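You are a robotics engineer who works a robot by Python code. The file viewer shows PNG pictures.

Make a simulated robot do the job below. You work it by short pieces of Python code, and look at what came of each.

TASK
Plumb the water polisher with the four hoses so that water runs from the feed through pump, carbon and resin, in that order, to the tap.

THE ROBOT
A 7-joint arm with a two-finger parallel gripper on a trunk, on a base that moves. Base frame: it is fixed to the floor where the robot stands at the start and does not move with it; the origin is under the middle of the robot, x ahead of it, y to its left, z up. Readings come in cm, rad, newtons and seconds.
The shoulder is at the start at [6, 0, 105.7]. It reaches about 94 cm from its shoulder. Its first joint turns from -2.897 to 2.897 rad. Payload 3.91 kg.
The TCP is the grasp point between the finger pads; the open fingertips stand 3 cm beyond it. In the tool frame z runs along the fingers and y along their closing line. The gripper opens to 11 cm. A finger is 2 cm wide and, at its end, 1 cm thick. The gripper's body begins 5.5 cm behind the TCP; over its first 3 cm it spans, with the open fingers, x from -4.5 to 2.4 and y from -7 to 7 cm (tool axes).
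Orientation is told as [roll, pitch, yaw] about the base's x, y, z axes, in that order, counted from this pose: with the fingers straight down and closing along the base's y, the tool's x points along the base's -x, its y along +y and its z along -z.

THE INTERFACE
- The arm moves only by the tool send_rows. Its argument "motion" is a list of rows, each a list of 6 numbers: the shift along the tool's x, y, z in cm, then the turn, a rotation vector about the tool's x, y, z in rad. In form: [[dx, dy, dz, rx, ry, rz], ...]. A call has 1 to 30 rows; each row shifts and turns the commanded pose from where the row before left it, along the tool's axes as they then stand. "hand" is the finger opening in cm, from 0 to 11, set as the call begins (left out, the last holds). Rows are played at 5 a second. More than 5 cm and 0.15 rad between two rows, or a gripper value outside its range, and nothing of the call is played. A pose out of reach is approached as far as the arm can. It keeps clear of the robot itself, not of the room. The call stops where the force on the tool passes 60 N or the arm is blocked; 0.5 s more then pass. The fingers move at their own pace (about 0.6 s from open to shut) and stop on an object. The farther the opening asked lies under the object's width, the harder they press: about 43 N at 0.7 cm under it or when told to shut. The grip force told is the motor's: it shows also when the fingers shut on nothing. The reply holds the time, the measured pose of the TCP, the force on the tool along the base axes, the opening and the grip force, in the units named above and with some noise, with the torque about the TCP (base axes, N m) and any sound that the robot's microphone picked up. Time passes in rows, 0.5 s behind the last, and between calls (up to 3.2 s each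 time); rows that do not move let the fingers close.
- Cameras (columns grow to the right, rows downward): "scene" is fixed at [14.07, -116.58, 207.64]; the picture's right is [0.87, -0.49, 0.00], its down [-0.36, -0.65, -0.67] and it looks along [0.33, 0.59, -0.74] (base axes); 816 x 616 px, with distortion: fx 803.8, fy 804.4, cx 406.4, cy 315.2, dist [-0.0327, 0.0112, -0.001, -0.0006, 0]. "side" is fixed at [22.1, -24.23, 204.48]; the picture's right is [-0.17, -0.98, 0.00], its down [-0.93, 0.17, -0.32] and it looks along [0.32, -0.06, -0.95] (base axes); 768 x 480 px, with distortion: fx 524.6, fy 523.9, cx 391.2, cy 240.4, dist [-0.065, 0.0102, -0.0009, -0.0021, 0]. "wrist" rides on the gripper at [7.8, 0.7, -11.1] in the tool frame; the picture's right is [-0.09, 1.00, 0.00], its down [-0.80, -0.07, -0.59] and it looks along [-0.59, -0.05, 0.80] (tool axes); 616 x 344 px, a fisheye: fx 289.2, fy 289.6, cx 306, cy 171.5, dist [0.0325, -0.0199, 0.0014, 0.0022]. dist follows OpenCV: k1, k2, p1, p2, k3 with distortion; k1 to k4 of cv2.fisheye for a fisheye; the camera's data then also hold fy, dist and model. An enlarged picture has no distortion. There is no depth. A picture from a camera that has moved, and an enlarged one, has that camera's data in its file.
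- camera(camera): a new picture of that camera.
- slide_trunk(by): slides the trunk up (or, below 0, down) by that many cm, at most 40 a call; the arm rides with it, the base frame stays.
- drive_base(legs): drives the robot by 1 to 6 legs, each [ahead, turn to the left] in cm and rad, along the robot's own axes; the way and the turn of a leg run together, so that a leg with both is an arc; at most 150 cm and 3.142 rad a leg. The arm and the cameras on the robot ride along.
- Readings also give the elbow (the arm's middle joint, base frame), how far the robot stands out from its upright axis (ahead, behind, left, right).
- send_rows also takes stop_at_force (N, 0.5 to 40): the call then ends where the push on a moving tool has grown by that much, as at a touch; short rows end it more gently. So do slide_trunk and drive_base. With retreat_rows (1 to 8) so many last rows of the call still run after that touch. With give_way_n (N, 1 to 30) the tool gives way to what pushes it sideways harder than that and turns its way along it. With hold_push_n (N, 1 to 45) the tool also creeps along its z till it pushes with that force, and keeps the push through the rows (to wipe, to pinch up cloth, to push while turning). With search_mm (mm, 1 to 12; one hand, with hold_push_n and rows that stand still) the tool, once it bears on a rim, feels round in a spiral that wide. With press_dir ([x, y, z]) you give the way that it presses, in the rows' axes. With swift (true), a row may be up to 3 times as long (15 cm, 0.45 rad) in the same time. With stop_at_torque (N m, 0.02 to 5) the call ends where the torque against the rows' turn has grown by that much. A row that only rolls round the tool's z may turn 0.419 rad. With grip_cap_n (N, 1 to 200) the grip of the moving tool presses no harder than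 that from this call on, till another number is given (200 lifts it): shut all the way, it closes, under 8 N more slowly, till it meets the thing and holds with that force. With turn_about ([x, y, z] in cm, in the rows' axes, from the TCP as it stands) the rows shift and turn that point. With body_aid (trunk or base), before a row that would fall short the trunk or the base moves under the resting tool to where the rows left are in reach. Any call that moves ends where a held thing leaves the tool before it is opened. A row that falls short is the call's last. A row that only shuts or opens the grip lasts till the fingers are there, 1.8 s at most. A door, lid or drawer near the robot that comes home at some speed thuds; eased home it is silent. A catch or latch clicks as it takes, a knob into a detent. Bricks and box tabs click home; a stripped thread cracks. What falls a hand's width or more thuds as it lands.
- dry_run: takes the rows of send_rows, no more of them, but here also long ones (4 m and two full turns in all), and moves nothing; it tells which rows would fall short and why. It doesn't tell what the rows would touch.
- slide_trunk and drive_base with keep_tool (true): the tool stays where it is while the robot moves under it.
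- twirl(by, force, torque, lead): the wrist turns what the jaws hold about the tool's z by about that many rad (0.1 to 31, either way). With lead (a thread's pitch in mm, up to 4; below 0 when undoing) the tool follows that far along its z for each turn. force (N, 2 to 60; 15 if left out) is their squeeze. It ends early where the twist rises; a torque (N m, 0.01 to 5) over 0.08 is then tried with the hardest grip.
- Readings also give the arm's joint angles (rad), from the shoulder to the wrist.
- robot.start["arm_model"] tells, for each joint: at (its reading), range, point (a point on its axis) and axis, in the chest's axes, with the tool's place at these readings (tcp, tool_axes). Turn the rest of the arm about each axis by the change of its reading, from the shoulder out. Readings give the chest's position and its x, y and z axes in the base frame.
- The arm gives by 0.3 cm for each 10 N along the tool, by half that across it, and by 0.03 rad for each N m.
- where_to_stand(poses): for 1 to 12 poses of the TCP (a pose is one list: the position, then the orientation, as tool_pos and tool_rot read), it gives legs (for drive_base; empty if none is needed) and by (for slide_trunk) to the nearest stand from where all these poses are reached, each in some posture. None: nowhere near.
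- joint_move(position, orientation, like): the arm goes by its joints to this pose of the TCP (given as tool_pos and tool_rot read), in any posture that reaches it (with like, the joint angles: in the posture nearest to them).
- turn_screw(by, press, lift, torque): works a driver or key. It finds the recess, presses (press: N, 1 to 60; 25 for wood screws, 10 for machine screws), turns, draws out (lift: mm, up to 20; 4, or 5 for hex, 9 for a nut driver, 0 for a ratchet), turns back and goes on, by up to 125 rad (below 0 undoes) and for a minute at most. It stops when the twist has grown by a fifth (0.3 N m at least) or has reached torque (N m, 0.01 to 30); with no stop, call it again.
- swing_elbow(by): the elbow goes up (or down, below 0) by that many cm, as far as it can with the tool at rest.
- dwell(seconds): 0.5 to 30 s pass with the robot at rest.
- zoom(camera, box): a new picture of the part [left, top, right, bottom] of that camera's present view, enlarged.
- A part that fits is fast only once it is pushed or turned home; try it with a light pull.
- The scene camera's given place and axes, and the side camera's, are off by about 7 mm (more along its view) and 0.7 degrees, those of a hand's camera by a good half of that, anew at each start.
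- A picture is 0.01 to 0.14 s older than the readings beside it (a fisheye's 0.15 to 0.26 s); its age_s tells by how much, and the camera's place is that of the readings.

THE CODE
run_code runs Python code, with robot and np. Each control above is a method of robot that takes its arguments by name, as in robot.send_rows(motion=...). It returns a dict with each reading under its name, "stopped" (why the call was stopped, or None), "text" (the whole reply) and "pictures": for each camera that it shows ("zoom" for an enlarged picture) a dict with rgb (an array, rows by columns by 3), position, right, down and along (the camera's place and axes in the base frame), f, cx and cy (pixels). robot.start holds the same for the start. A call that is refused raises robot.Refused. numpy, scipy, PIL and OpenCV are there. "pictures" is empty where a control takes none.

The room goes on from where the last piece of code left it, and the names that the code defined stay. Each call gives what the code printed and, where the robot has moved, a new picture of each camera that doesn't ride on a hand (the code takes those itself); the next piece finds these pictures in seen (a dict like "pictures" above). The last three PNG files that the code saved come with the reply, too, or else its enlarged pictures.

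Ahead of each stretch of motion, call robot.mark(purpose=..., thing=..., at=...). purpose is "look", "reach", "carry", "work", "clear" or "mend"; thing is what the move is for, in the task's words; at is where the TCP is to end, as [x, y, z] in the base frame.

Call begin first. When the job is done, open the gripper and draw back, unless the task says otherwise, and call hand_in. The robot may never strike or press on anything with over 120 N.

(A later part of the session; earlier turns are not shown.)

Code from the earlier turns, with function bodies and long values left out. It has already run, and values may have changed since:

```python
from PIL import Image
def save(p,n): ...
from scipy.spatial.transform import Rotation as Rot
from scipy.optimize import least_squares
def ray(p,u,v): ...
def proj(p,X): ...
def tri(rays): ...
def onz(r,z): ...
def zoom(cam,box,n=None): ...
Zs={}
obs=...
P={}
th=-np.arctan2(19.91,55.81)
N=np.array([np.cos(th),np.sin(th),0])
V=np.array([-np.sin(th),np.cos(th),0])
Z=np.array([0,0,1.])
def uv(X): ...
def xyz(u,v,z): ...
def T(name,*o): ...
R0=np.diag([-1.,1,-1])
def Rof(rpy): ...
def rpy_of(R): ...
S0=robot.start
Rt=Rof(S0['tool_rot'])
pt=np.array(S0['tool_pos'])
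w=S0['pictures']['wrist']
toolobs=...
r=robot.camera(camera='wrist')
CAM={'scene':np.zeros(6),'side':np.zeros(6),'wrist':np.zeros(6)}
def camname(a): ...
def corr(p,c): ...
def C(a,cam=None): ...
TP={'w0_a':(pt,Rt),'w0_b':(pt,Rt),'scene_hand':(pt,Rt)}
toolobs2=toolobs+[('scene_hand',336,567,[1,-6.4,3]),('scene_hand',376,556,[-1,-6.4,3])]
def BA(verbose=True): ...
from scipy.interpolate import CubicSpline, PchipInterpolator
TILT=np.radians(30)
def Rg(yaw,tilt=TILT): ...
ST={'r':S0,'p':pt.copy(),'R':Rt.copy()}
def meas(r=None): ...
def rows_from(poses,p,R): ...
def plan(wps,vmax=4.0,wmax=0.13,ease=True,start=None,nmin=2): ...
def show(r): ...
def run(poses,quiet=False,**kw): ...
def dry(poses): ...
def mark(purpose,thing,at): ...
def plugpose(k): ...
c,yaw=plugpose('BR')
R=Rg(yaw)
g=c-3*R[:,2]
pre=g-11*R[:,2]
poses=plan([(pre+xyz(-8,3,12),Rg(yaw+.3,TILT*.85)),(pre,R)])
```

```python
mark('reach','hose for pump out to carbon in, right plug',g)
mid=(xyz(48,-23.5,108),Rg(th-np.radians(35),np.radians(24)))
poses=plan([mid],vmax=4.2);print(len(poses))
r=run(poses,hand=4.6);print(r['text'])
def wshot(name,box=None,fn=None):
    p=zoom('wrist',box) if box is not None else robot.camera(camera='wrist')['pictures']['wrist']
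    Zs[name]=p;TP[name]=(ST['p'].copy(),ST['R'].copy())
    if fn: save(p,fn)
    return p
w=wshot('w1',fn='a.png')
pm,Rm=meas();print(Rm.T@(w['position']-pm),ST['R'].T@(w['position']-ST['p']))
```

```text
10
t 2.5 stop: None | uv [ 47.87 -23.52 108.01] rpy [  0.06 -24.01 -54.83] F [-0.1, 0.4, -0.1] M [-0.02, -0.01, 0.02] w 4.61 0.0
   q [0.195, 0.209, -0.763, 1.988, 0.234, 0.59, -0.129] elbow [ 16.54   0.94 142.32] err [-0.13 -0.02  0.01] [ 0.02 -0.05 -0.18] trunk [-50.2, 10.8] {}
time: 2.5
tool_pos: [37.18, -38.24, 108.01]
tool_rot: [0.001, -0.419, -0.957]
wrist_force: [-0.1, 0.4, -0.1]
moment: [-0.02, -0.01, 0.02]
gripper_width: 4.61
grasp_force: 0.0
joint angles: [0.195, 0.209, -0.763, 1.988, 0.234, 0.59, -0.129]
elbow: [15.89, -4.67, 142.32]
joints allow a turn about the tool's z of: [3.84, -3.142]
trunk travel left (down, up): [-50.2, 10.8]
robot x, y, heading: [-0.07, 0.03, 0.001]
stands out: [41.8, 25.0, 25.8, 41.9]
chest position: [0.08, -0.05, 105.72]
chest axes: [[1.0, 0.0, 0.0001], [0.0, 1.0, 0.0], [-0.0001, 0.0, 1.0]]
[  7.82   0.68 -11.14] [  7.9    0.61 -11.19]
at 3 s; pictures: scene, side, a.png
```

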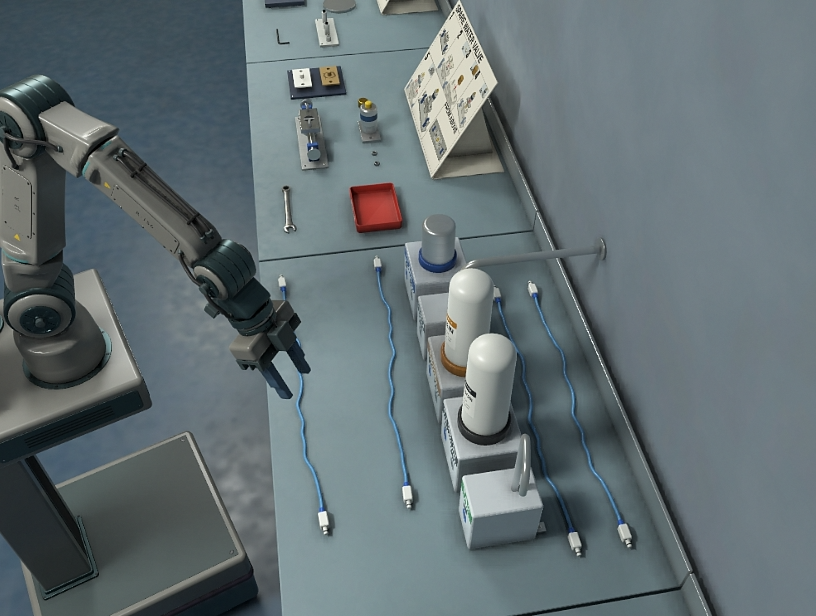

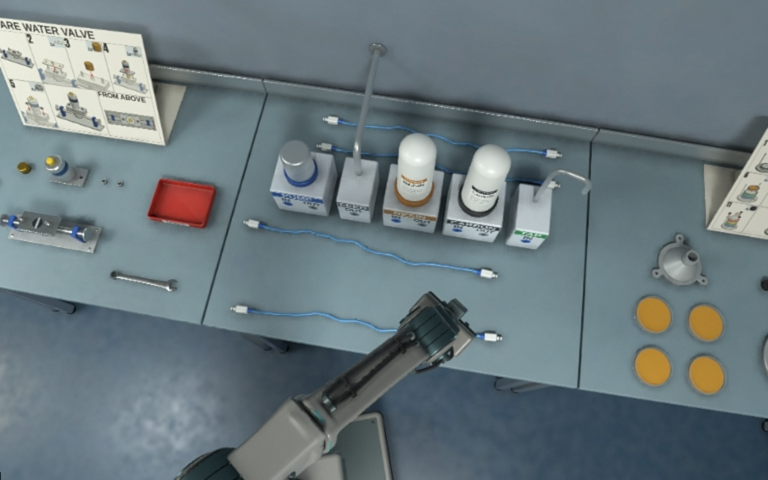

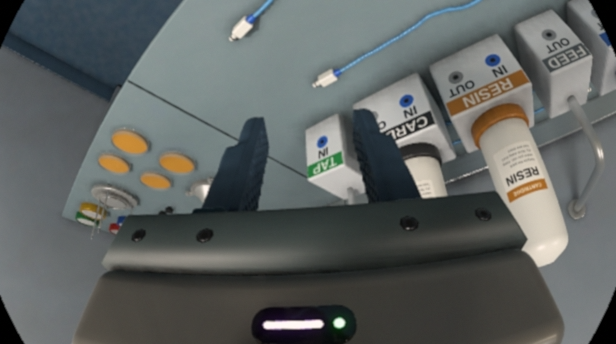

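```python
a=wshot('w1_a',[215,5,365,165],'a.png');b=wshot('w1_b',[385,15,570,135],'b.png')
Zs['scene_h1']=zoom('scene',[200,290,360,410],'c.png');TP['scene_h1']=meas()
for k in('w1','w1_a','w1_b'): print(Zs[k]['position'],Zs[k]['along']*100,Zs[k]['f'])
```

```text
[ 31.   -28.31 115.01] [ 45.87 -73.93 -49.3 ] 289.2
[ 31.   -28.31 115.01] [ 45.87 -73.93 -49.3 ] 958.8
[ 31.   -28.31 115.01] [ 45.87 -73.93 -49.3 ] 514.9
at 3 s; pictures: a.png, b.png, c.png
```

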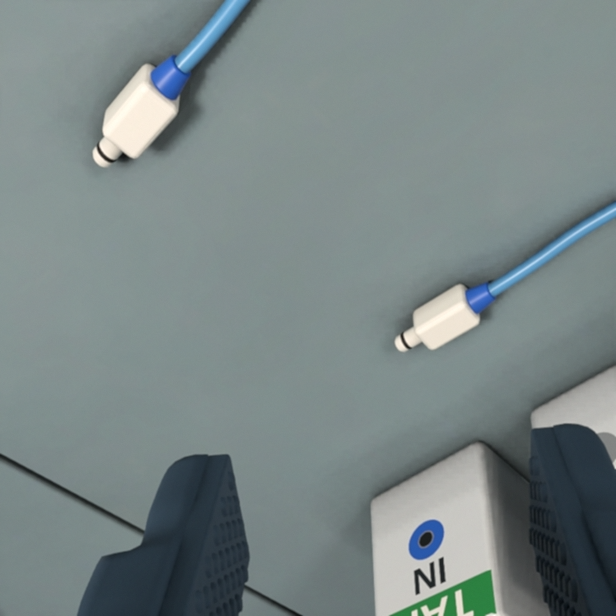

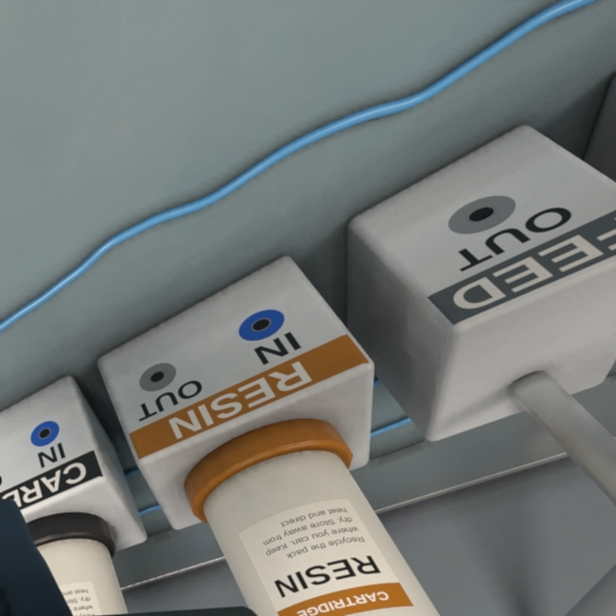

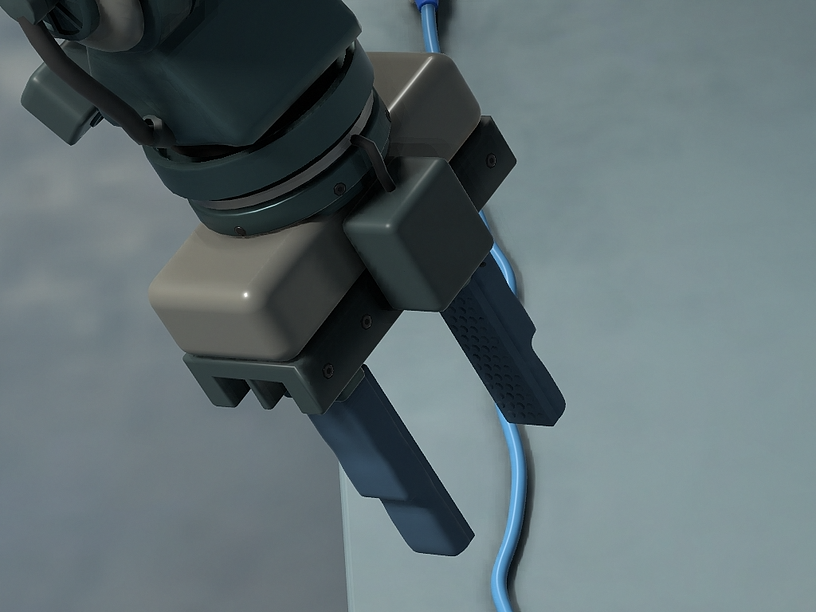

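```python
def add(k,*o): obs.setdefault(k,[]).extend(o)
add('AR_o',('w1_a',104,152));add('AR_b',('w1_a',180,67));add('BR_o',('w1_a',404,341));add('BR_b',('w1_a',491,290));add('tap_in',('w1_a',426,539))
add('carb_in',('w1_b',45,434));add('res_in',('w1_b',261,325))
add('res_out',('w1_b',157,377),('side_1',711,379),('side_2',111,339));add('feed',('w1_b',481,214),('side_1',441,337))
toolobs2+=[('scene_h1',474,535,[-1,-2.3,3]),('scene_h1',555,426,[-1,2.3,3]),('scene_h1',510,422,[1,2.3,3]),
 ('w1_a',229,455,[1,-2.3,3]),('w1_a',249,553,[-1,-2.3,3]),('w1_a',531,429,[1,2.3,3])]
for k in('w1','w1_a','w1_b'): TP[k]=meas()
FING=np.zeros(3)
def grp(a): return a.split('_')[0] if camname(a)=='wrist' else None
GC={}
def C(a,cam=None,gc=None):
    c=(cam or CAM)[camname(a)]+(gc if gc is not None else GC).get(grp(a),0)
    return corr(Zs[a],c)
def BA(verbose=True,only=None):
    global FING
    keys=list(obs)
    names={a for k in keys for a,_,_ in obs[k]}|{t[0] for t in toolobs2}
    gs=sorted({grp(a) for a in names}-{None});o0=21+6*len(gs)
    X0=np.concatenate([CAM['scene'],CAM['side'],CAM['wrist'],FING]+[GC.get(g_,np.zeros(6)) for g_ in gs]+[tri([ray(C(a),u,v) for a,u,v in obs[k]])[0] for k in keys])
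    def res(x,show=False):
        cam={'scene':x[:6],'side':x[6:12],'wrist':x[12:18]};gc={g_:x[21+6*i:27+6*i] for i,g_ in enumerate(gs)}
        cc={a:C(a,cam,gc) for a in names}
        out=[x[:3]/.5,x[3:6]/.008,x[6:9]/.5,x[9:12]/.008,x[12:15]/.27,x[15:18]/.005,x[18:21]/[.08,.12,.15]]
        for g_ in gs: out+=[gc[g_][:3]/.07,gc[g_][3:]/.0015]
        for i,k in enumerate(keys):
            X=x[o0+3*i:o0+3+3*i]
            for a,u,v in obs[k]:
                p=cc[a];dist=np.linalg.norm(X-p['position'])
                e=(proj(p,X)[0]-[u,v])*dist/p['f']
                s=np.hypot(.03 if not k.startswith(('seam','wrench')) else .25,1.2*dist/p['f'])
                out.append(e/s)
                if show and np.linalg.norm(e)>.15: print('  res',k,a,e)
        for a,u,v,q in toolobs2:
            q=np.array(q,float);q=q+np.sign(q)*x[18:21]
            p=cc[a] if camname(a)!='wrist' else C(a,cam,{})
            if camname(a)=='wrist':
                A=np.stack([Zs[a]['right'],Zs[a]['down'],Zs[a]['along']],1);Rw=A@AW.T;X=Zs[a]['position']+Rw@(q-PW)
            else: X=TP[a][0]+TP[a][1]@q
            dist=np.linalg.norm(X-p['position'])
            e=(proj(p,X)[0]-[u,v])*dist/p['f'];out.append(e/(.06 if camname(a)=='wrist' else .15))
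            if show and np.linalg.norm(e)>.1: print('  tool',a,e)
        return np.concatenate(out)
    s=least_squares(res,X0,loss='soft_l1',x_scale='jac')
    CAM['scene'],CAM['side'],CAM['wrist']=s.x[:6],s.x[6:12],s.x[12:18];FING=s.x[18:21]
    for i,g_ in enumerate(gs): GC[g_]=s.x[21+6*i:27+6*i]
    for i,k in enumerate(keys): P[k]=s.x[o0+3*i:o0+3+3*i]
    if verbose:
        res(s.x,True)
        for k,c in CAM.items(): print(k,c[:3],np.degrees(c[3:]))
        print('finger',FING)
        for k in (only or keys): print(k,uv(P[k]))
PW=np.array([7.8,.7,-11.1])
AW=(Rt.T@np.stack([Zs['w0'][a] for a in('right','down','along')],1)+Rm.T@np.stack([Zs['w1'][a] for a in('right','down','along')],1))/2
U,_,Vt=np.linalg.svd(AW);AW=U@Vt;print(AW.T*100)
BA()
```

```text
[[ -8.67  99.62  -0.03]
 [-80.09  -6.99 -59.47]
 [-59.24  -5.13  80.4 ]]
  res seamR side_far [-0.15 -0.11]
  res seamL w0_b [0.17 0.23]
  res seamL scene_L [0.03 0.31]
  res wrench_ring w0_b [-0.22  0.05]
  res wrench_ring side [-0.27  0.28]
  tool scene_hand [0.27 0.08]
  tool scene_hand [ 0.11 -0.06]
scene [ 0.56 -0.18  0.44] [ 0.39  0.11 -0.18]
side [0.22 0.14 0.35] [-0.01 -0.01 -0.12]
wrist [-0.18  0.17  0.33] [-0.19 -0.2   0.11]
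finger [-0.05  0.08 -0.01]
AL_o [46.75 25.63 80.93]
AL_b [47.01 20.98 81.03]
BL_o [68.63 28.31 80.99]
BL_b [68.36 23.56 81.22]
AR_o [ 50.49 -37.84  80.97]
AR_b [ 50.24 -33.25  81.  ]
BR_o [ 65.4  -35.2   81.03]
BR_b [ 65.68 -30.55  80.95]
DL_o [101.18  14.83  80.92]
DL_b [101.04  10.12  81.2 ]
CL_b [92.73 10.06 81.21]
CR_o [ 92.2  -48.75  80.99]
CR_b [ 92.21 -44.18  81.07]
DR_o [101.21 -48.66  80.84]
DR_b [101.08 -44.14  81.14]
tap_in [ 73.97 -40.81  85.13]
carb_in [ 73.93 -24.15  85.15]
carb_out [ 73.97 -30.56  84.87]
res_in [73.88 -9.17 85.12]
pump_in [73.81 17.73 85.11]
seamR [ 42.43 -57.62  78.73]
seamL [41.94 32.59 79.23]
wrench_ring [49.75 57.15 80.72]
res_out [ 73.92 -15.57  85.13]
feed [73.88  1.14 85.05]
at 3 s; pictures: none, as the robot has not moved
```

```python
c,yaw=plugpose('BR');R=Rg(yaw);g=c-3*R[:,2]
pre=g-7*R[:,2]
mark('reach','hose for pump out to carbon in, right plug',g)
poses=plan([(pre+xyz(-3,3.2,7),Rg(yaw+.2,TILT*.95)),(pre,R)]);print(len(poses))
r=run(poses)
w=wshot('w2',fn='a.png')
print(proj(C('w2'),[P['BR_o'],P['BR_b']]))
wshot('w2_a',[250,50,370,170],'b.png')
Zs['scene_h2']=zoom('scene',[330,380,490,520],'c.png');TP['scene_h2']=meas()
print(proj(C('w2_a'),[P['BR_o'],P['BR_b']]))
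```

```text
11
t 5.2 stop: None | uv [ 65.86 -27.81  89.56] rpy [  -0.06  -30.08 -112.76] F [0.8, -0.4, -0.5] M [-0.01, -0.02, 0.01] w 4.61 0.2
   q [0.185, 1.173, -0.955, 1.234, 0.452, 0.871, 1.066] elbow [ 41.59   4.62 118.63] err [ 0.03  0.22 -0.09] [-0.05  0.08  0.24] trunk [-50.2, 10.8] {}
[[311.29 105.11]
 [307.02  65.05]]
[[312.52 301.12]
 [291.88  93.11]]
at 5 s; pictures: scene, side, a.png, b.png, c.png
```

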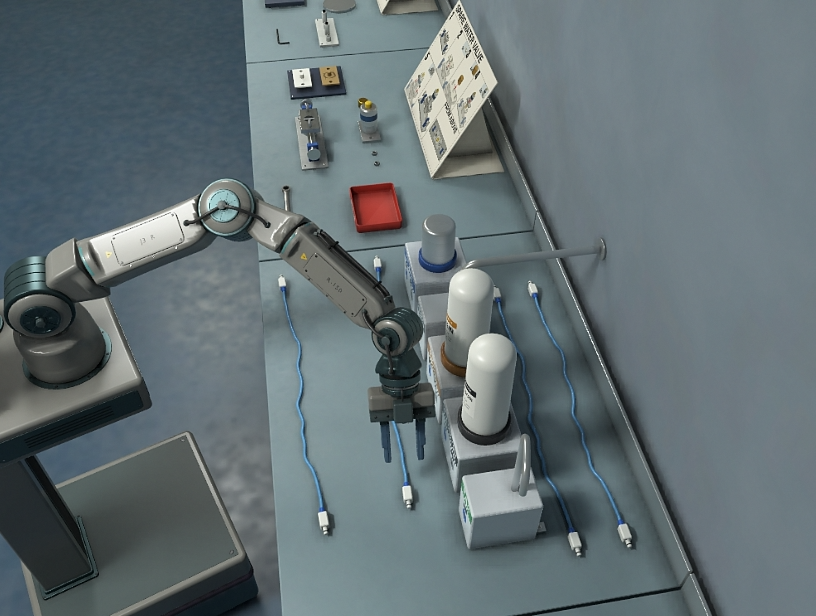

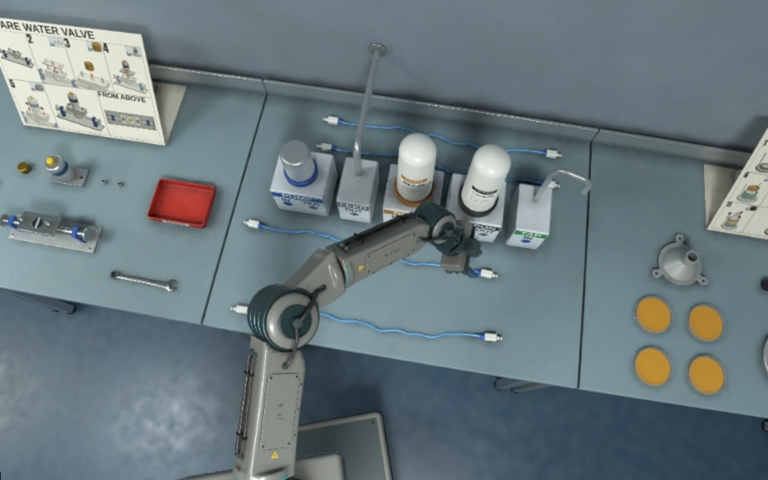

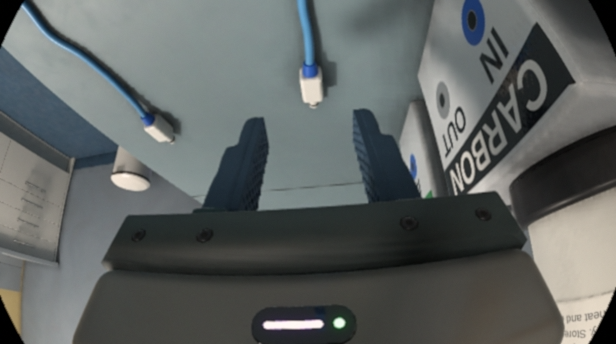

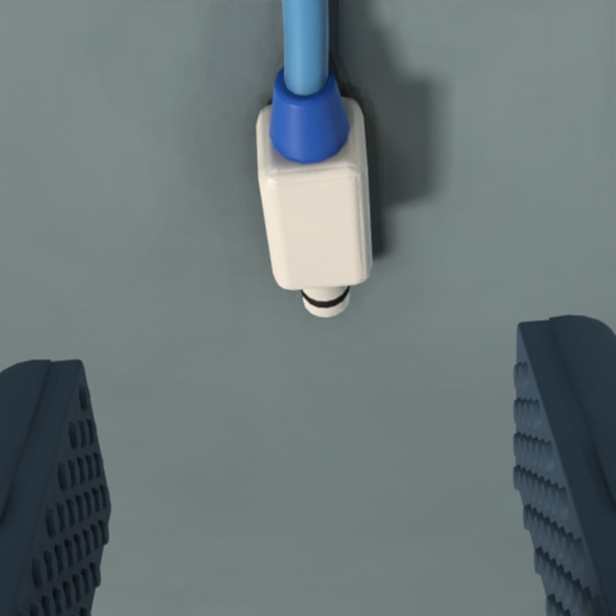

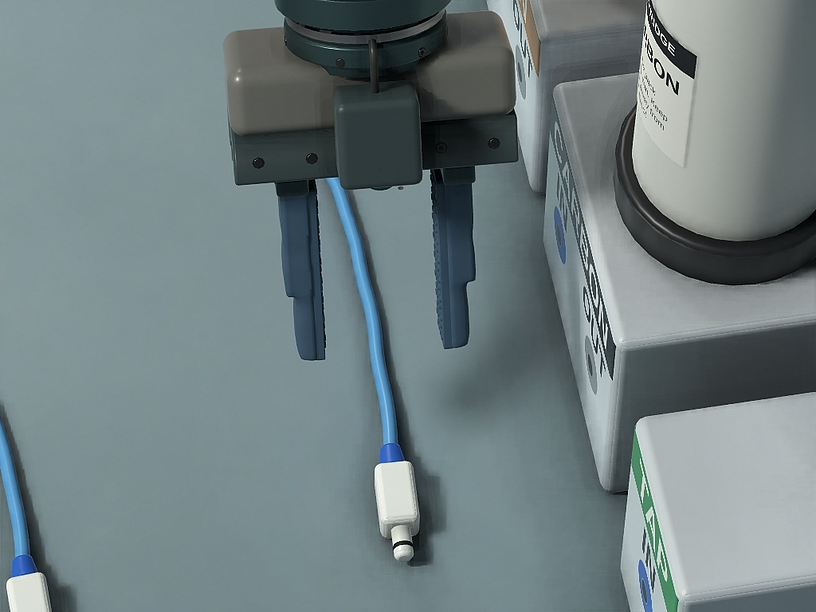

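```python
wshot('w2_b',[395,0,515,185],'a.png');wshot('w2_c',[120,85,200,165],'b.png')
print(proj(C('w2_b'),[P['carb_in'],P['carb_out'],P['tap_in']]),proj(C('w2_c'),[P['AR_o'],P['AR_b']]))
```

```text
[[327.94 143.17]
 [194.43 389.05]
 [108.23 568.79]] [[414.64 430.65]
 [208.47 278.34]]
at 5 s; pictures: a.png, b.png
```

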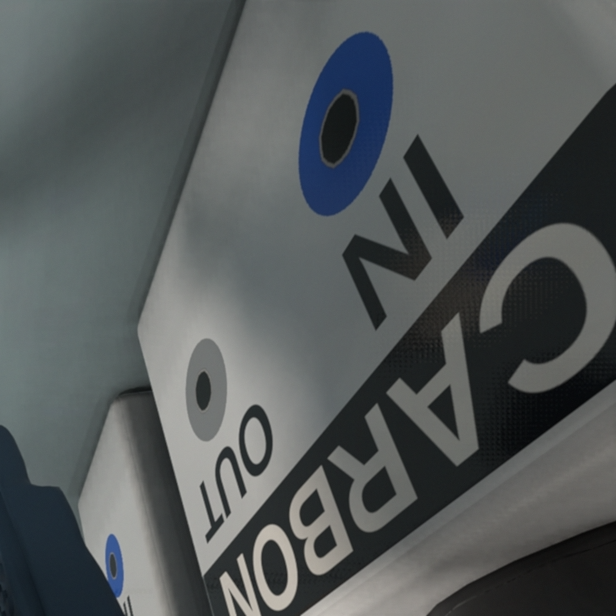

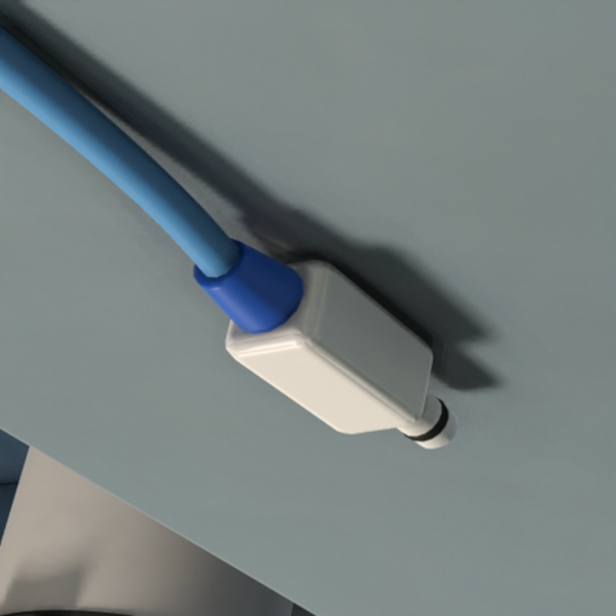

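```python
add('carb_in',('w2_b',339,128));add('carb_out',('w2_b',203,390));add('tap_in',('w2_b',113,566))
add('AR_o',('w2_c',426,419));add('AR_b',('w2_c',219,261));add('BR_o',('w2_a',325.5,290));add('BR_b',('w2_a',306,81))
toolobs2+=[('scene_h2',325,360,[-1,-2.3,3]),('scene_h2',444,349,[-1,2.3,3]),('w2_a',81,360,[1,-2.3,3]),('w2_a',517,323,[1,2.3,3]),('w2_a',110,515,[-1,-2.3,3])]
BA()
print({k:(v[:3],np.degrees(v[3:])) for k,v in GC.items()})
from PIL import ImageDraw
def plugframe(c,yaw):
    d=np.array([np.cos(yaw),np.sin(yaw),0]);return np.stack([d,np.cross(Z,d),Z],1)
def overlay(name,c,F,fn,L=2.8,W=1.7,H=1.7):
    im=Image.fromarray(Zs[name]['rgb']).copy();dr=ImageDraw.Draw(im);p=C(name)
    cs=[np.array([a*L/2,b*W/2,h*H/2]) for a in(-1,1) for b in(-1,1) for h in(-1,1)]
    px=proj(p,[c+F@q for q in cs])
    for i in range(8):
        for j in range(i):
            if bin(i^j).count('1')==1: dr.line([tuple(px[i]),tuple(px[j])],fill=(255,0,0))
    for s,rad in((L/2+.8,.38),(L/2+1.3,.3),(-L/2-1.05,.42)):
        an=np.linspace(0,2*np.pi,25);q=proj(p,[c+F@np.array([s,rad*np.cos(a),rad*np.sin(a)]) for a in an]);dr.line([tuple(x) for x in q],fill=(0,255,0))
    im.save(fn)
c,yaw=plugpose('BR');overlay('w2_a',c,plugframe(c,yaw),'a.png')
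c2,y2=plugpose('AR');overlay('w2_c',c2,plugframe(c2,y2),'b.png');overlay('w1_a',c2,plugframe(c2,y2),'c.png')
```

```text
res carb_in w1_b [-0.09 -0.12]
  res seamR side_far [-0.15 -0.11]
  res seamL w0_b [0.17 0.2 ]
  res seamL scene_L [0.03 0.28]
  res wrench_ring w0_b [-0.24  0.03]
  res wrench_ring side [-0.24  0.26]
  tool scene_hand [0.28 0.07]
  tool scene_hand [ 0.14 -0.08]
  tool scene_h1 [-0.12 -0.  ]
  tool scene_h1 [-0.13  0.01]
scene [ 0.55 -0.23  0.16] [ 0.35  0.16 -0.28]
side [0.13 0.2  0.19] [ 0.06  0.01 -0.17]
wrist [-0.18  0.09  0.39] [-0.23 -0.19  0.09]
finger [-0.04  0.09  0.1 ]
AL_o [46.83 25.81 80.6 ]
AL_b [47.1  21.14 80.71]
BL_o [68.79 28.51 80.69]
BL_b [68.52 23.74 80.93]
AR_o [ 50.64 -37.89  80.72]
AR_b [ 50.37 -33.27  80.71]
BR_o [ 65.61 -35.23  80.78]
BR_b [ 65.87 -30.57  80.73]
DL_o [101.45  15.    80.7 ]
DL_b [101.31  10.27  80.99]
CL_b [92.98 10.21 80.99]
CR_o [ 92.48 -48.8   80.82]
CR_b [ 92.49 -44.22  80.89]
DR_o [101.53 -48.7   80.68]
DR_b [101.4  -44.17  80.97]
tap_in [ 74.16 -40.85  84.97]
carb_in [ 74.12 -24.13  84.87]
carb_out [ 74.14 -30.6   84.84]
res_in [74.07 -9.1  84.91]
pump_in [73.99 17.9  84.86]
seamR [ 42.56 -57.75  78.44]
seamL [42.01 32.76 78.93]
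wrench_ring [49.82 57.38 80.45]
res_out [ 74.11 -15.52  84.93]
feed [74.05  1.24 84.86]
{'w0': (array([-0.  ,  0.01, -0.  ]), array([-0.01, -0.02,  0.02])), 'w1': (array([ 0.05, -0.02,  0.02]), array([0.  , 0.04, 0.01])), 'w2': (array([-0.01,  0.03, -0.  ]), array([-0.01, -0.01, -0.03]))}
at 5 s; pictures: a.png, b.png, c.png
```

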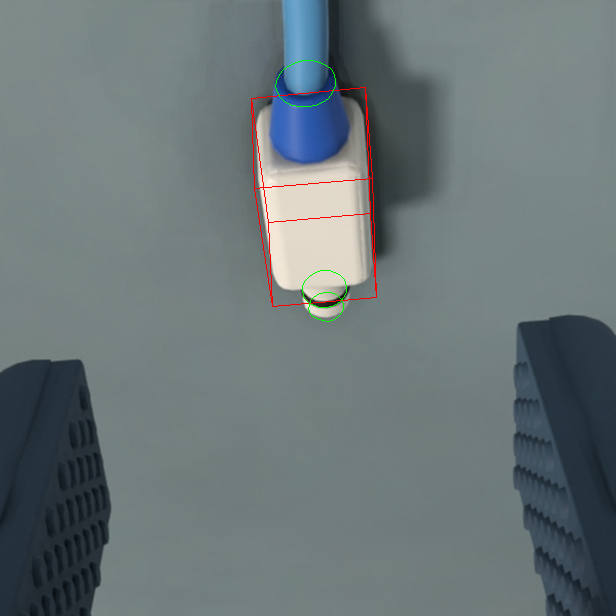

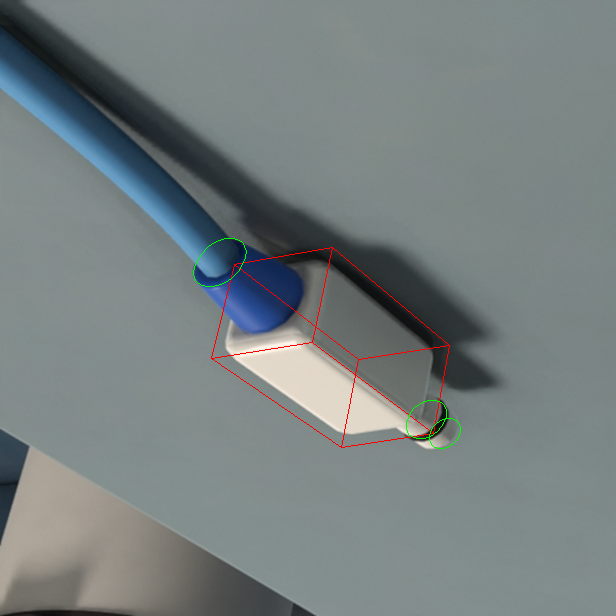

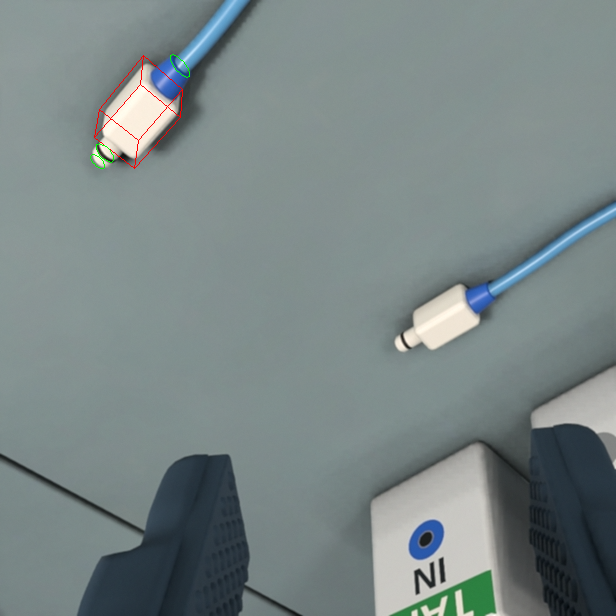

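```python
ZP=80.73
def grasp_pose(c,yaw,off=0.0,fw=-0.05):
    R=Rg(yaw);F=plugframe(c,yaw)
    tip=np.array([c[0],c[1],ZP-0.12])+F[:,0]*fw+F[:,1]*off
    return tip-3*R[:,2],R
c,yaw=plugpose('BR');g,R=grasp_pose(c,yaw)
mark('reach','hose for pump out to carbon in, right plug',g)
r=run(plan([(g,R)],vmax=2.2))
r=run([(g,R)],hand=0)
GP=meas()
wshot('w3',fn='a.png');wshot('w3_a',[250,70,370,190],'b.png')
Zs['scene_h3']=zoom('scene',[350,430,470,530],'c.png')
```

```text
t 6.8 stop: None | uv [ 65.83 -31.38  83.29] rpy [  -0.17  -30.08 -112.7 ] F [0.5, -1.1, -0.2] M [-0.01, -0.02, 0.0] w 4.61 0.1
   q [0.279, 1.283, -0.902, 1.161, 0.478, 0.799, 1.063] elbow [ 42.94   1.25 114.5 ] err [0.02 0.11 0.08] [-0.02  0.17  0.02] trunk [-50.2, 10.8] {}
t 7.6 stop: None | uv [ 65.86 -31.38  83.26] rpy [  -0.06  -30.08 -112.7 ] F [-0.3, 0.1, -0.6] M [0.03, 0.01, -0.02] w 1.49 42.7
   q [0.279, 1.283, -0.902, 1.161, 0.478, 0.799, 1.063] elbow [ 43.01   1.15 113.93] err [0.05 0.11 0.05] [-0.05  0.08  0.08] trunk [-50.2, 10.8] {}
at 8 s; pictures: scene, side, a.png, b.png, c.png
```

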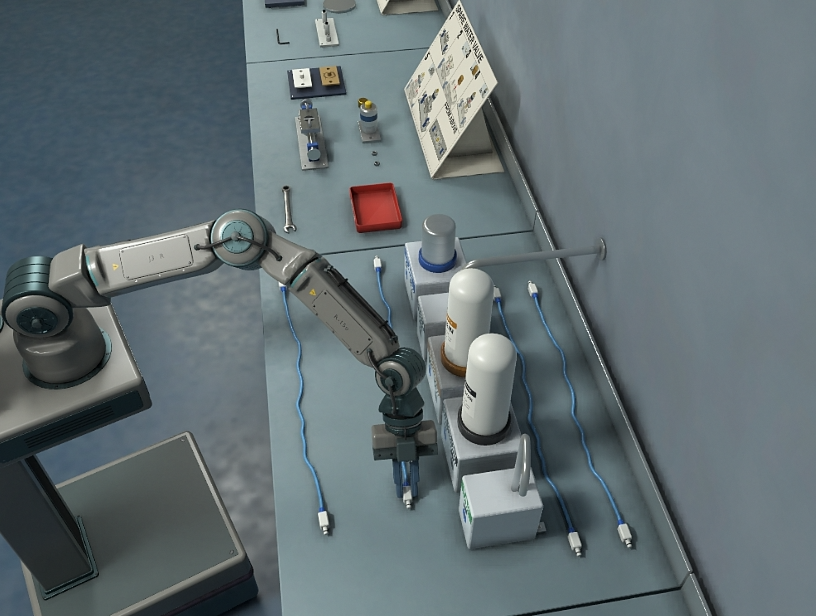

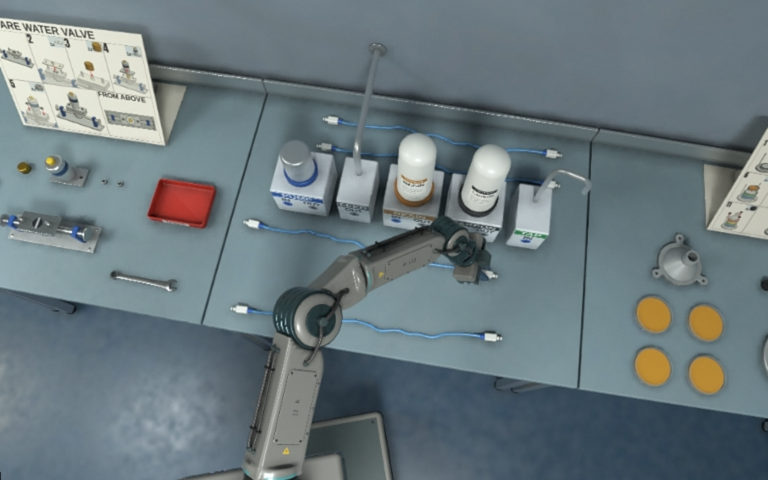

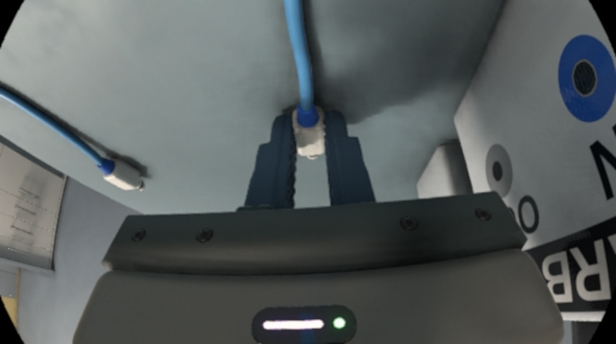

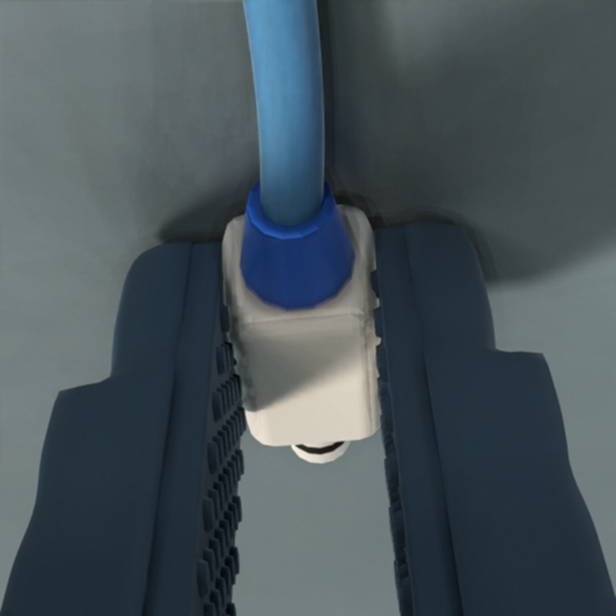

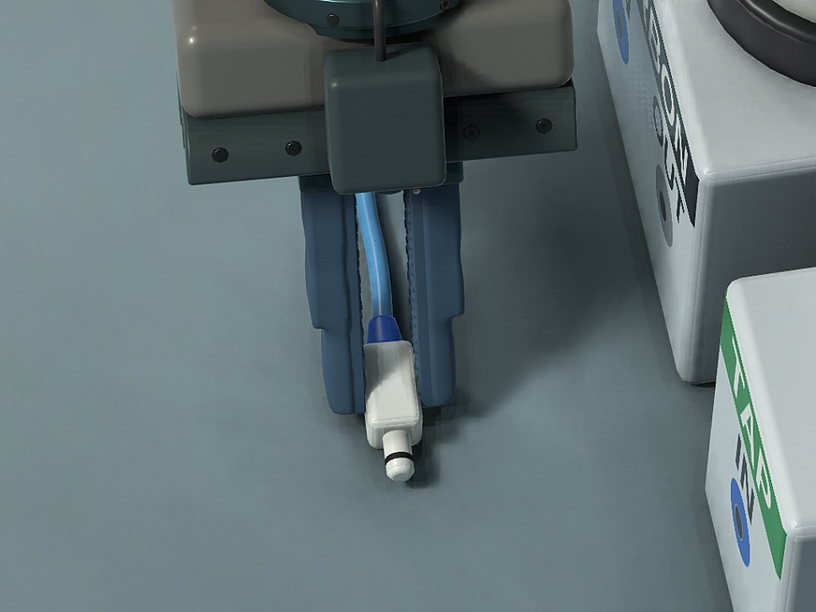

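```python
wshot('w3_b',[470,25,616,205],'c.png')
print(proj(C('w3_b'),[P['carb_in'],P['carb_out']]),proj(C('w3_a'),[P['BR_o'],P['BR_b']]))
pg,Rgm=meas()
oT=Rgm.T@(P['BR_o']-pg);bT=Rgm.T@(P['BR_b']-pg);print('in tool',oT,bT, ST['R'].T@(P['BR_o']-ST['p']))
THI=th+0.003
RI=Rg(THI);NI=np.array([np.cos(THI),np.sin(THI),0]);VI=np.cross(Z,NI)
HOLD={'o':np.array([oT[0],0,oT[2]])}
def at_port(port,gap,R=None):
    # pose with the stem's tip `gap` cm before the face
    R=RI if R is None else R
    return P[port]-NI*(gap+0.45)-R@HOLD['o'],R
pre=at_port('carb_in',1.0);print(uv(pre[0]))
mark('carry','hose plug to carbon IN',pre[0])
p0=ST['p']
w1=(xyz(65.0,-30.3,86.2),Rg(yaw+.3));w2=(xyz(65.8,-25.3,87.6),Rg(THI-.35))
poses=plan([w1,w2,pre],vmax=2.5,wmax=.14);print(len(poses))
r=run(poses)
wshot('w4',fn='a.png');wshot('w4_a',[250,90,370,210],'b.png')
print(proj(C('w4_a'),[P['carb_in'],ST['p']+ST['R']@HOLD['o']]))
```

```text
[[439.16 443.75]
 [252.25 568.2 ]] [[322.85 440.22]
 [295.56 218.15]]
in tool [-2.09 -0.05  4.07] [ 1.97 -0.04  1.78] [-2.03  0.    3.97]
[ 68.82 -24.14  87.35]
14
t 10.9 stop: None | uv [ 68.8  -24.2   87.48] rpy [  0.4  -30.37 -19.54] F [0.8, -0.1, 0.2] M [0.01, 0.0, 0.02] w 1.49 42.4
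   q [1.002, 0.895, 0.304, 1.485, 0.084, 0.321, -0.6] elbow [ 31.35 -16.73 126.69] err [-0.01 -0.06  0.13] [ 0.2  -0.46  0.13] trunk [-50.2, 10.8] {}
[[327.28 368.34]
 [321.46 319.33]]
at 11 s; pictures: scene, side, c.png, a.png, b.png
```

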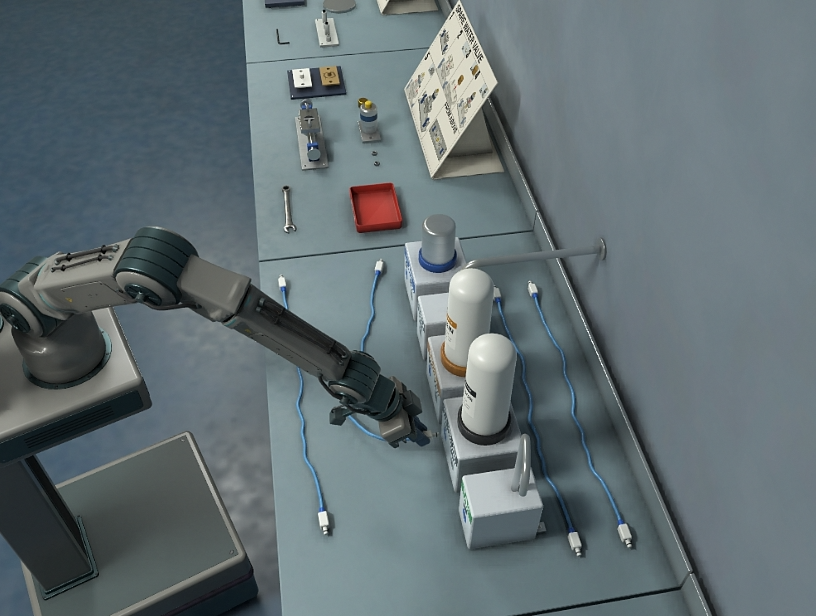

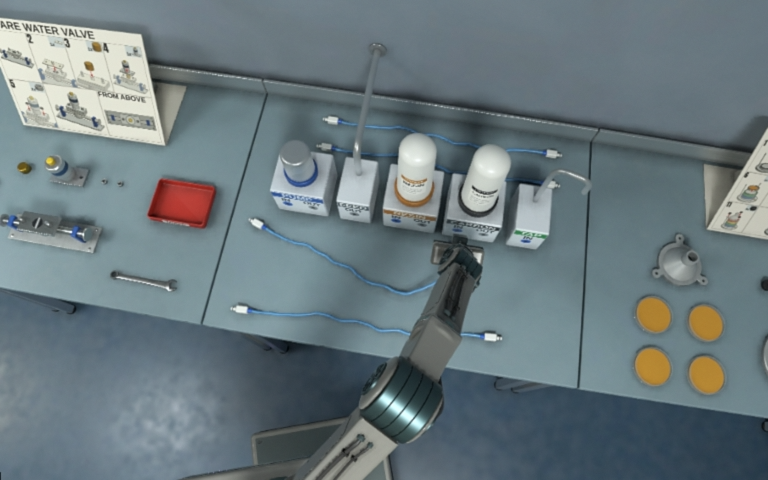

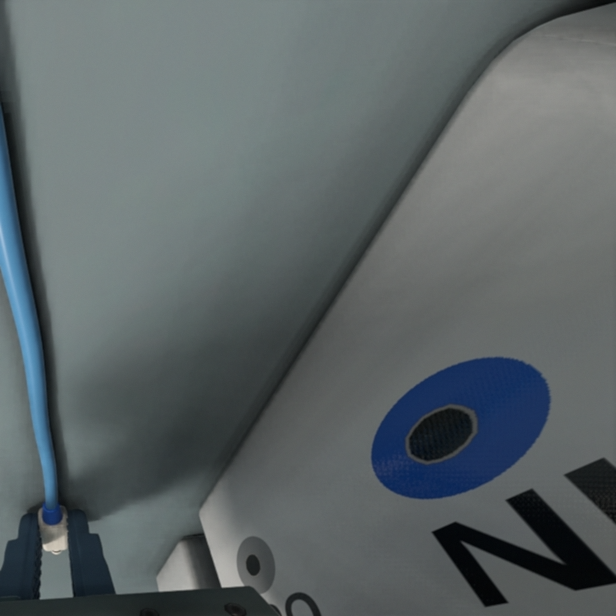

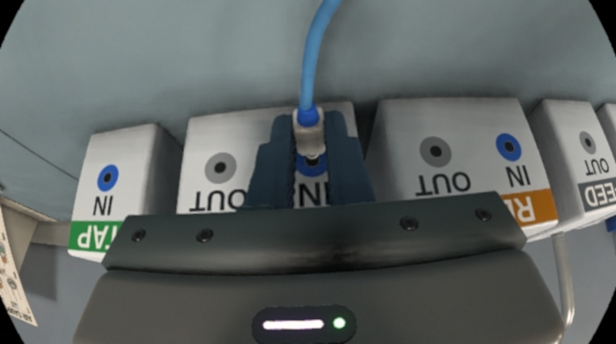

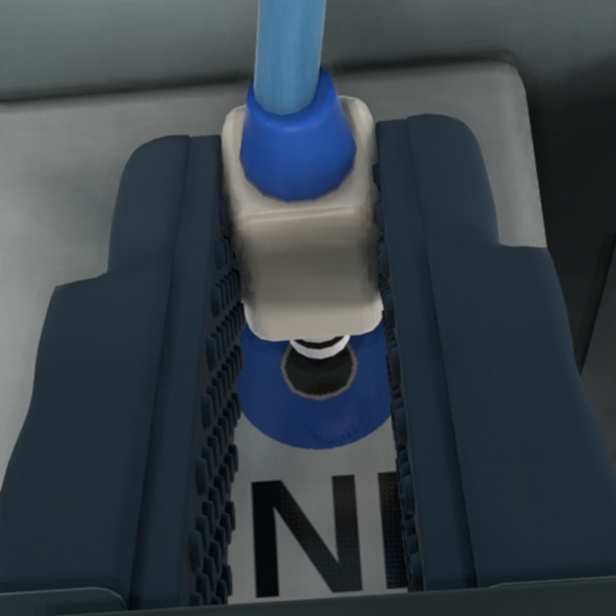

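```python
add('carb_in',('w3_b',440,434),('w4_a',320.5,367));add('carb_out',('w3_b',253,565))
wshot('w4_b',[90,120,250,220],'a.png');wshot('w4_c',[415,110,600,190],'b.png')
Zs['scene_h4']=zoom('scene',[390,390,490,480],'c.png')
print(proj(C('w4_b'),[P['tap_in'],P['carb_out']]),proj(C('w4_c'),[P['res_out'],P['res_in'],P['feed']]))
```

```text
[[ 96.3  341.39]
 [524.63 303.48]] [[ 47.35 333.12]
 [229.65 318.29]
 [536.07 293.14]]
at 11 s; pictures: a.png, b.png, c.png
```

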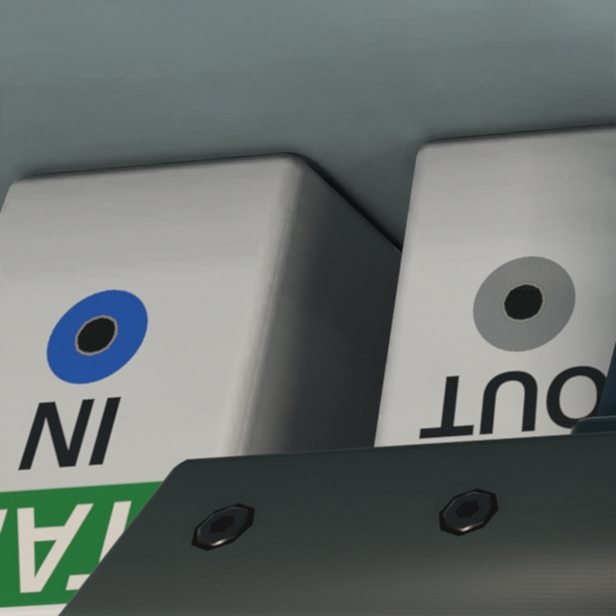

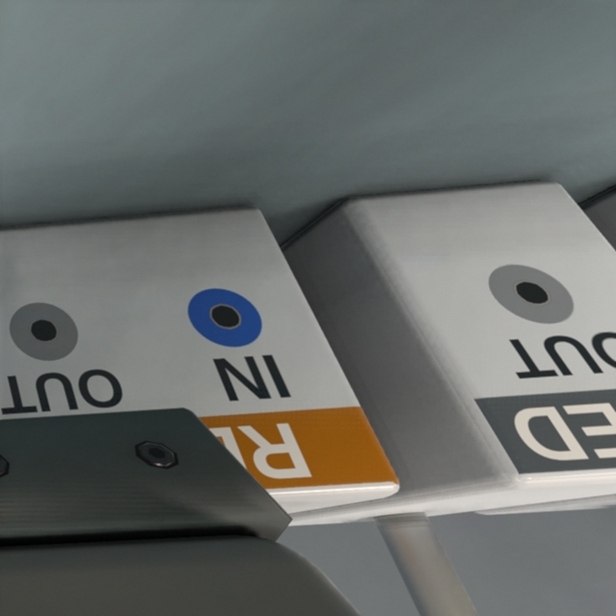

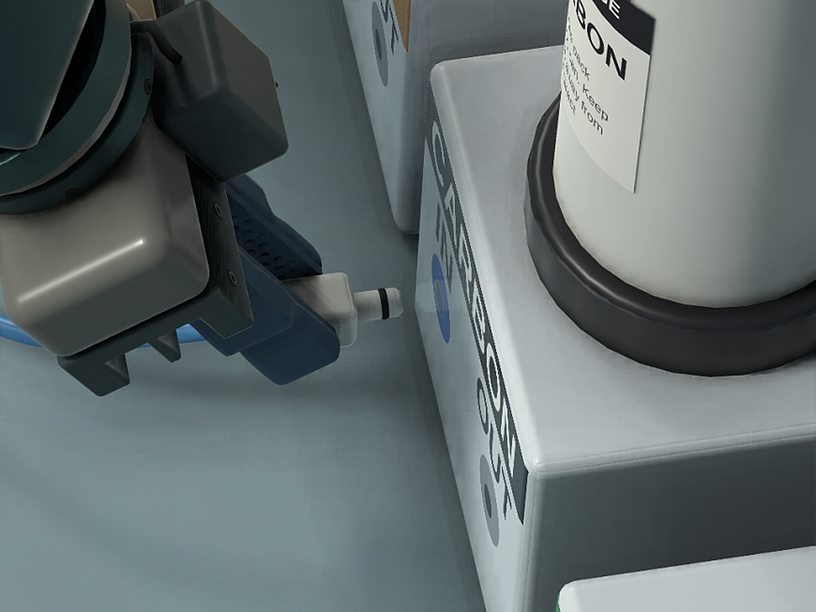

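```python
add('tap_in',('w4_b',96,335.5));add('carb_out',('w4_b',523,302),('scene_h4',489,500));add('res_out',('w4_c',44,330),('scene_h4',380,54));add('res_in',('w4_c',226,316));add('feed',('w4_c',532,292))
add('carb_in',('scene_h4',440,298));add('h4_o',('w4_a',320,333),('scene_h4',384,304))
BA(only=['tap_in','carb_out','carb_in','res_out','res_in','feed','pump_in','h4_o','BR_o'])
dd=P['carb_in']-P['h4_o'];print('port - ring',dd@NI,dd@VI,dd[2])
print('ring in tool',ST['R'].T@(P['h4_o']-ST['p']))
```

```text
res seamR side_far [-0.14 -0.11]
  res seamL w0_b [0.18 0.27]
  res seamL scene_L [0.03 0.38]
  res wrench_ring w0_b [-0.19  0.09]
  res wrench_ring side [-0.32  0.3 ]
  res res_out scene_h4 [ 0.02 -0.19]
  tool scene_hand [0.3  0.09]
  tool scene_hand [ 0.15 -0.06]
  tool scene_h1 [-0.12 -0.  ]
  tool scene_h1 [-0.13  0.  ]
scene [ 0.61 -0.24  0.05] [ 0.32  0.15 -0.24]
side [0.2  0.24 0.18] [ 0.07 -0.02 -0.16]
wrist [-0.16  0.09  0.45] [-0.11 -0.22 -0.02]
finger [-0.04  0.08  0.15]
tap_in [ 74.19 -40.87  84.79]
carb_out [ 74.14 -30.58  84.76]
carb_in [ 74.13 -24.15  84.76]
res_out [ 74.14 -15.56  84.67]
res_in [74.13 -9.09 84.69]
feed [74.1   1.27 84.65]
pump_in [74.03 17.93 84.73]
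h4_o [ 72.59 -24.14  85.02]
BR_o [ 65.61 -35.25  80.66]
port - ring 1.5484676577111043 -0.01107650794641654 -0.2580085869259392
ring in tool [-2.1  -0.01  3.91]
at 11 s; pictures: none, as the robot has not moved
```

```python
def rel(wn,wo,wp,sn,so,sp):
    a,e1=tri([ray(C(wn),*wo),ray(C(sn),*so)]);b,e2=tri([ray(C(wn),*wp),ray(C(sn),*sp)])
    d=b-a;print('port-ring n,v,z',np.array([d@NI,d@VI,d[2]]),e1,e2,uv(a),uv(b));return d
rel('w4_a',(320,333),(320.5,367),'scene_h4',(384,304),(440,298))
def crop(name,box,k,fn):
    im=Image.fromarray(Zs[name]['rgb']).crop(box);im=im.resize((im.width*k,im.height*k),Image.LANCZOS)
    a=np.array(im).astype(float);a=(255*(a/255)**.6).astype(np.uint8);Image.fromarray(a).save(fn)
crop('w4_a',(260,300,380,420),6,'a.png');crop('scene_h4',(340,245,470,355),6,'b.png')
```

```text
port-ring n,v,z [ 1.53 -0.   -0.21] [0.06, 0.06] [0.02, 0.02] [ 72.58 -24.16  85.  ] [ 74.12 -24.16  84.79]
at 11 s; pictures: a.png, b.png
```

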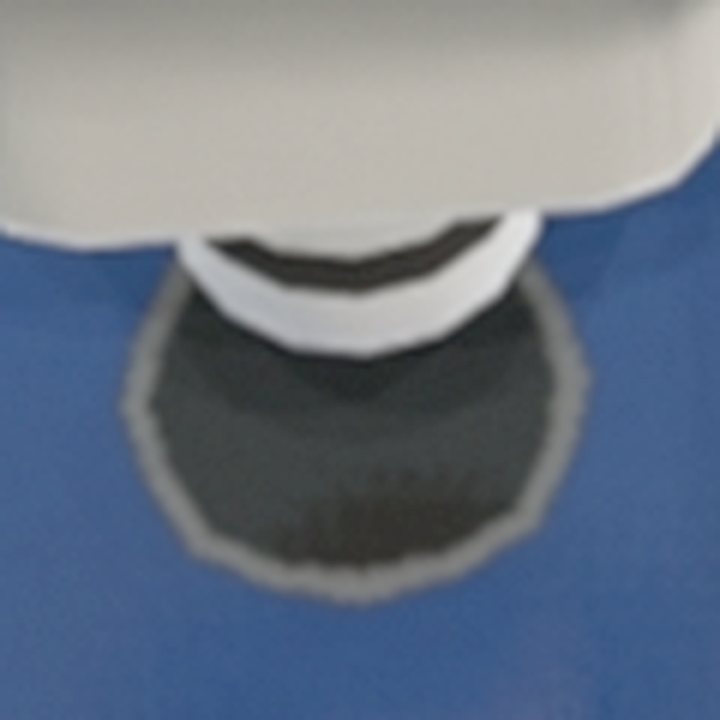

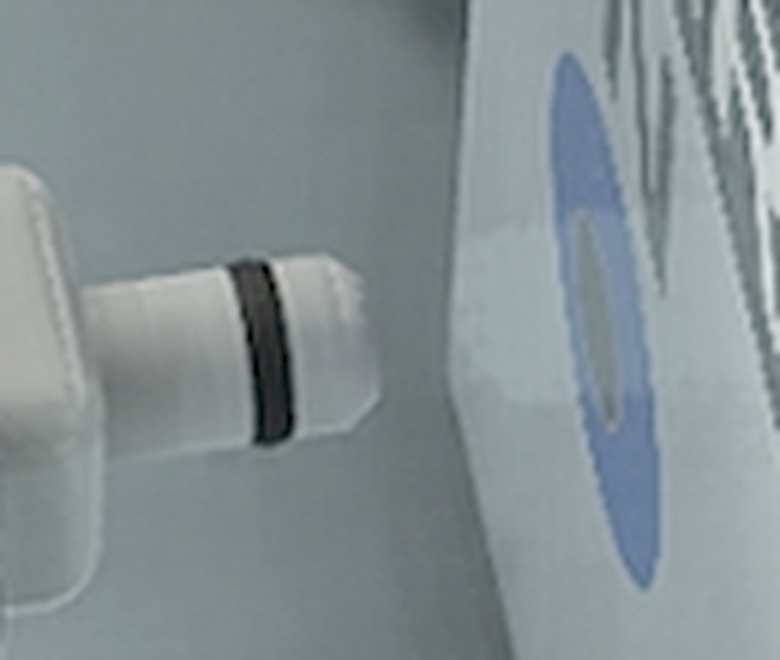

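```python
d=rel('w4_a',(318,317.5),(319,365),'scene_h4',(383.3,303.3),(439,297.8))
obs['h4_o']=[('w4_a',318,317.5),('scene_h4',383.3,303.3)]
obs['carb_in']=[o for o in obs['carb_in'] if o[0] not in('w4_a','scene_h4')]+[('w4_a',319,365),('scene_h4',439,297.8)]
obs['res_out']=[o for o in obs['res_out'] if o[0]!='scene_h4']
BA(only=['tap_in','carb_out','carb_in','res_out','res_in','feed','pump_in','h4_o','BR_o'])
print('ring in tool',ST['R'].T@(P['h4_o']-ST['p']))
print(proj(C('w4_a'),[P['h4_o'],P['h4_o']+NI*1.53,P['carb_in']]))
```

```text
port-ring n,v,z [ 1.52 -0.05 -0.06] [0.02, 0.02] [0.03, 0.03] [ 72.57 -24.12  84.84] [ 74.09 -24.17  84.79]
  res carb_out scene_F [-0.01 -0.16]
  res seamR side_far [-0.15 -0.11]
  res seamL w0_b [0.17 0.23]
  res seamL scene_L [0.03 0.33]
  res wrench_ring w0_b [-0.23  0.06]
  res wrench_ring side [-0.28  0.28]
  tool scene_hand [0.29 0.09]
  tool scene_hand [ 0.14 -0.06]
  tool scene_h1 [-0.11 -0.02]
  tool scene_h1 [-0.13 -0.01]
scene [ 0.57 -0.27  0.09] [ 0.3   0.17 -0.23]
side [0.15 0.11 0.18] [ 0.02  0.01 -0.15]
wrist [-0.16  0.08  0.45] [-0.11 -0.23  0.02]
finger [-0.04  0.09  0.18]
tap_in [ 74.2  -40.88  84.77]
carb_out [ 74.15 -30.58  84.74]
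carb_in [ 74.14 -24.16  84.73]
res_out [ 74.17 -15.53  84.7 ]
res_in [74.13 -9.09 84.71]
feed [74.09  1.26 84.68]
pump_in [74.06 17.95 84.62]
h4_o [ 72.58 -24.12  84.82]
BR_o [ 65.62 -35.27  80.62]
ring in tool [-2.    0.01  4.07]
[[317.58 317.21]
 [323.99 369.34]
 [320.91 364.37]]
at 11 s; pictures: none, as the robot has not moved
```

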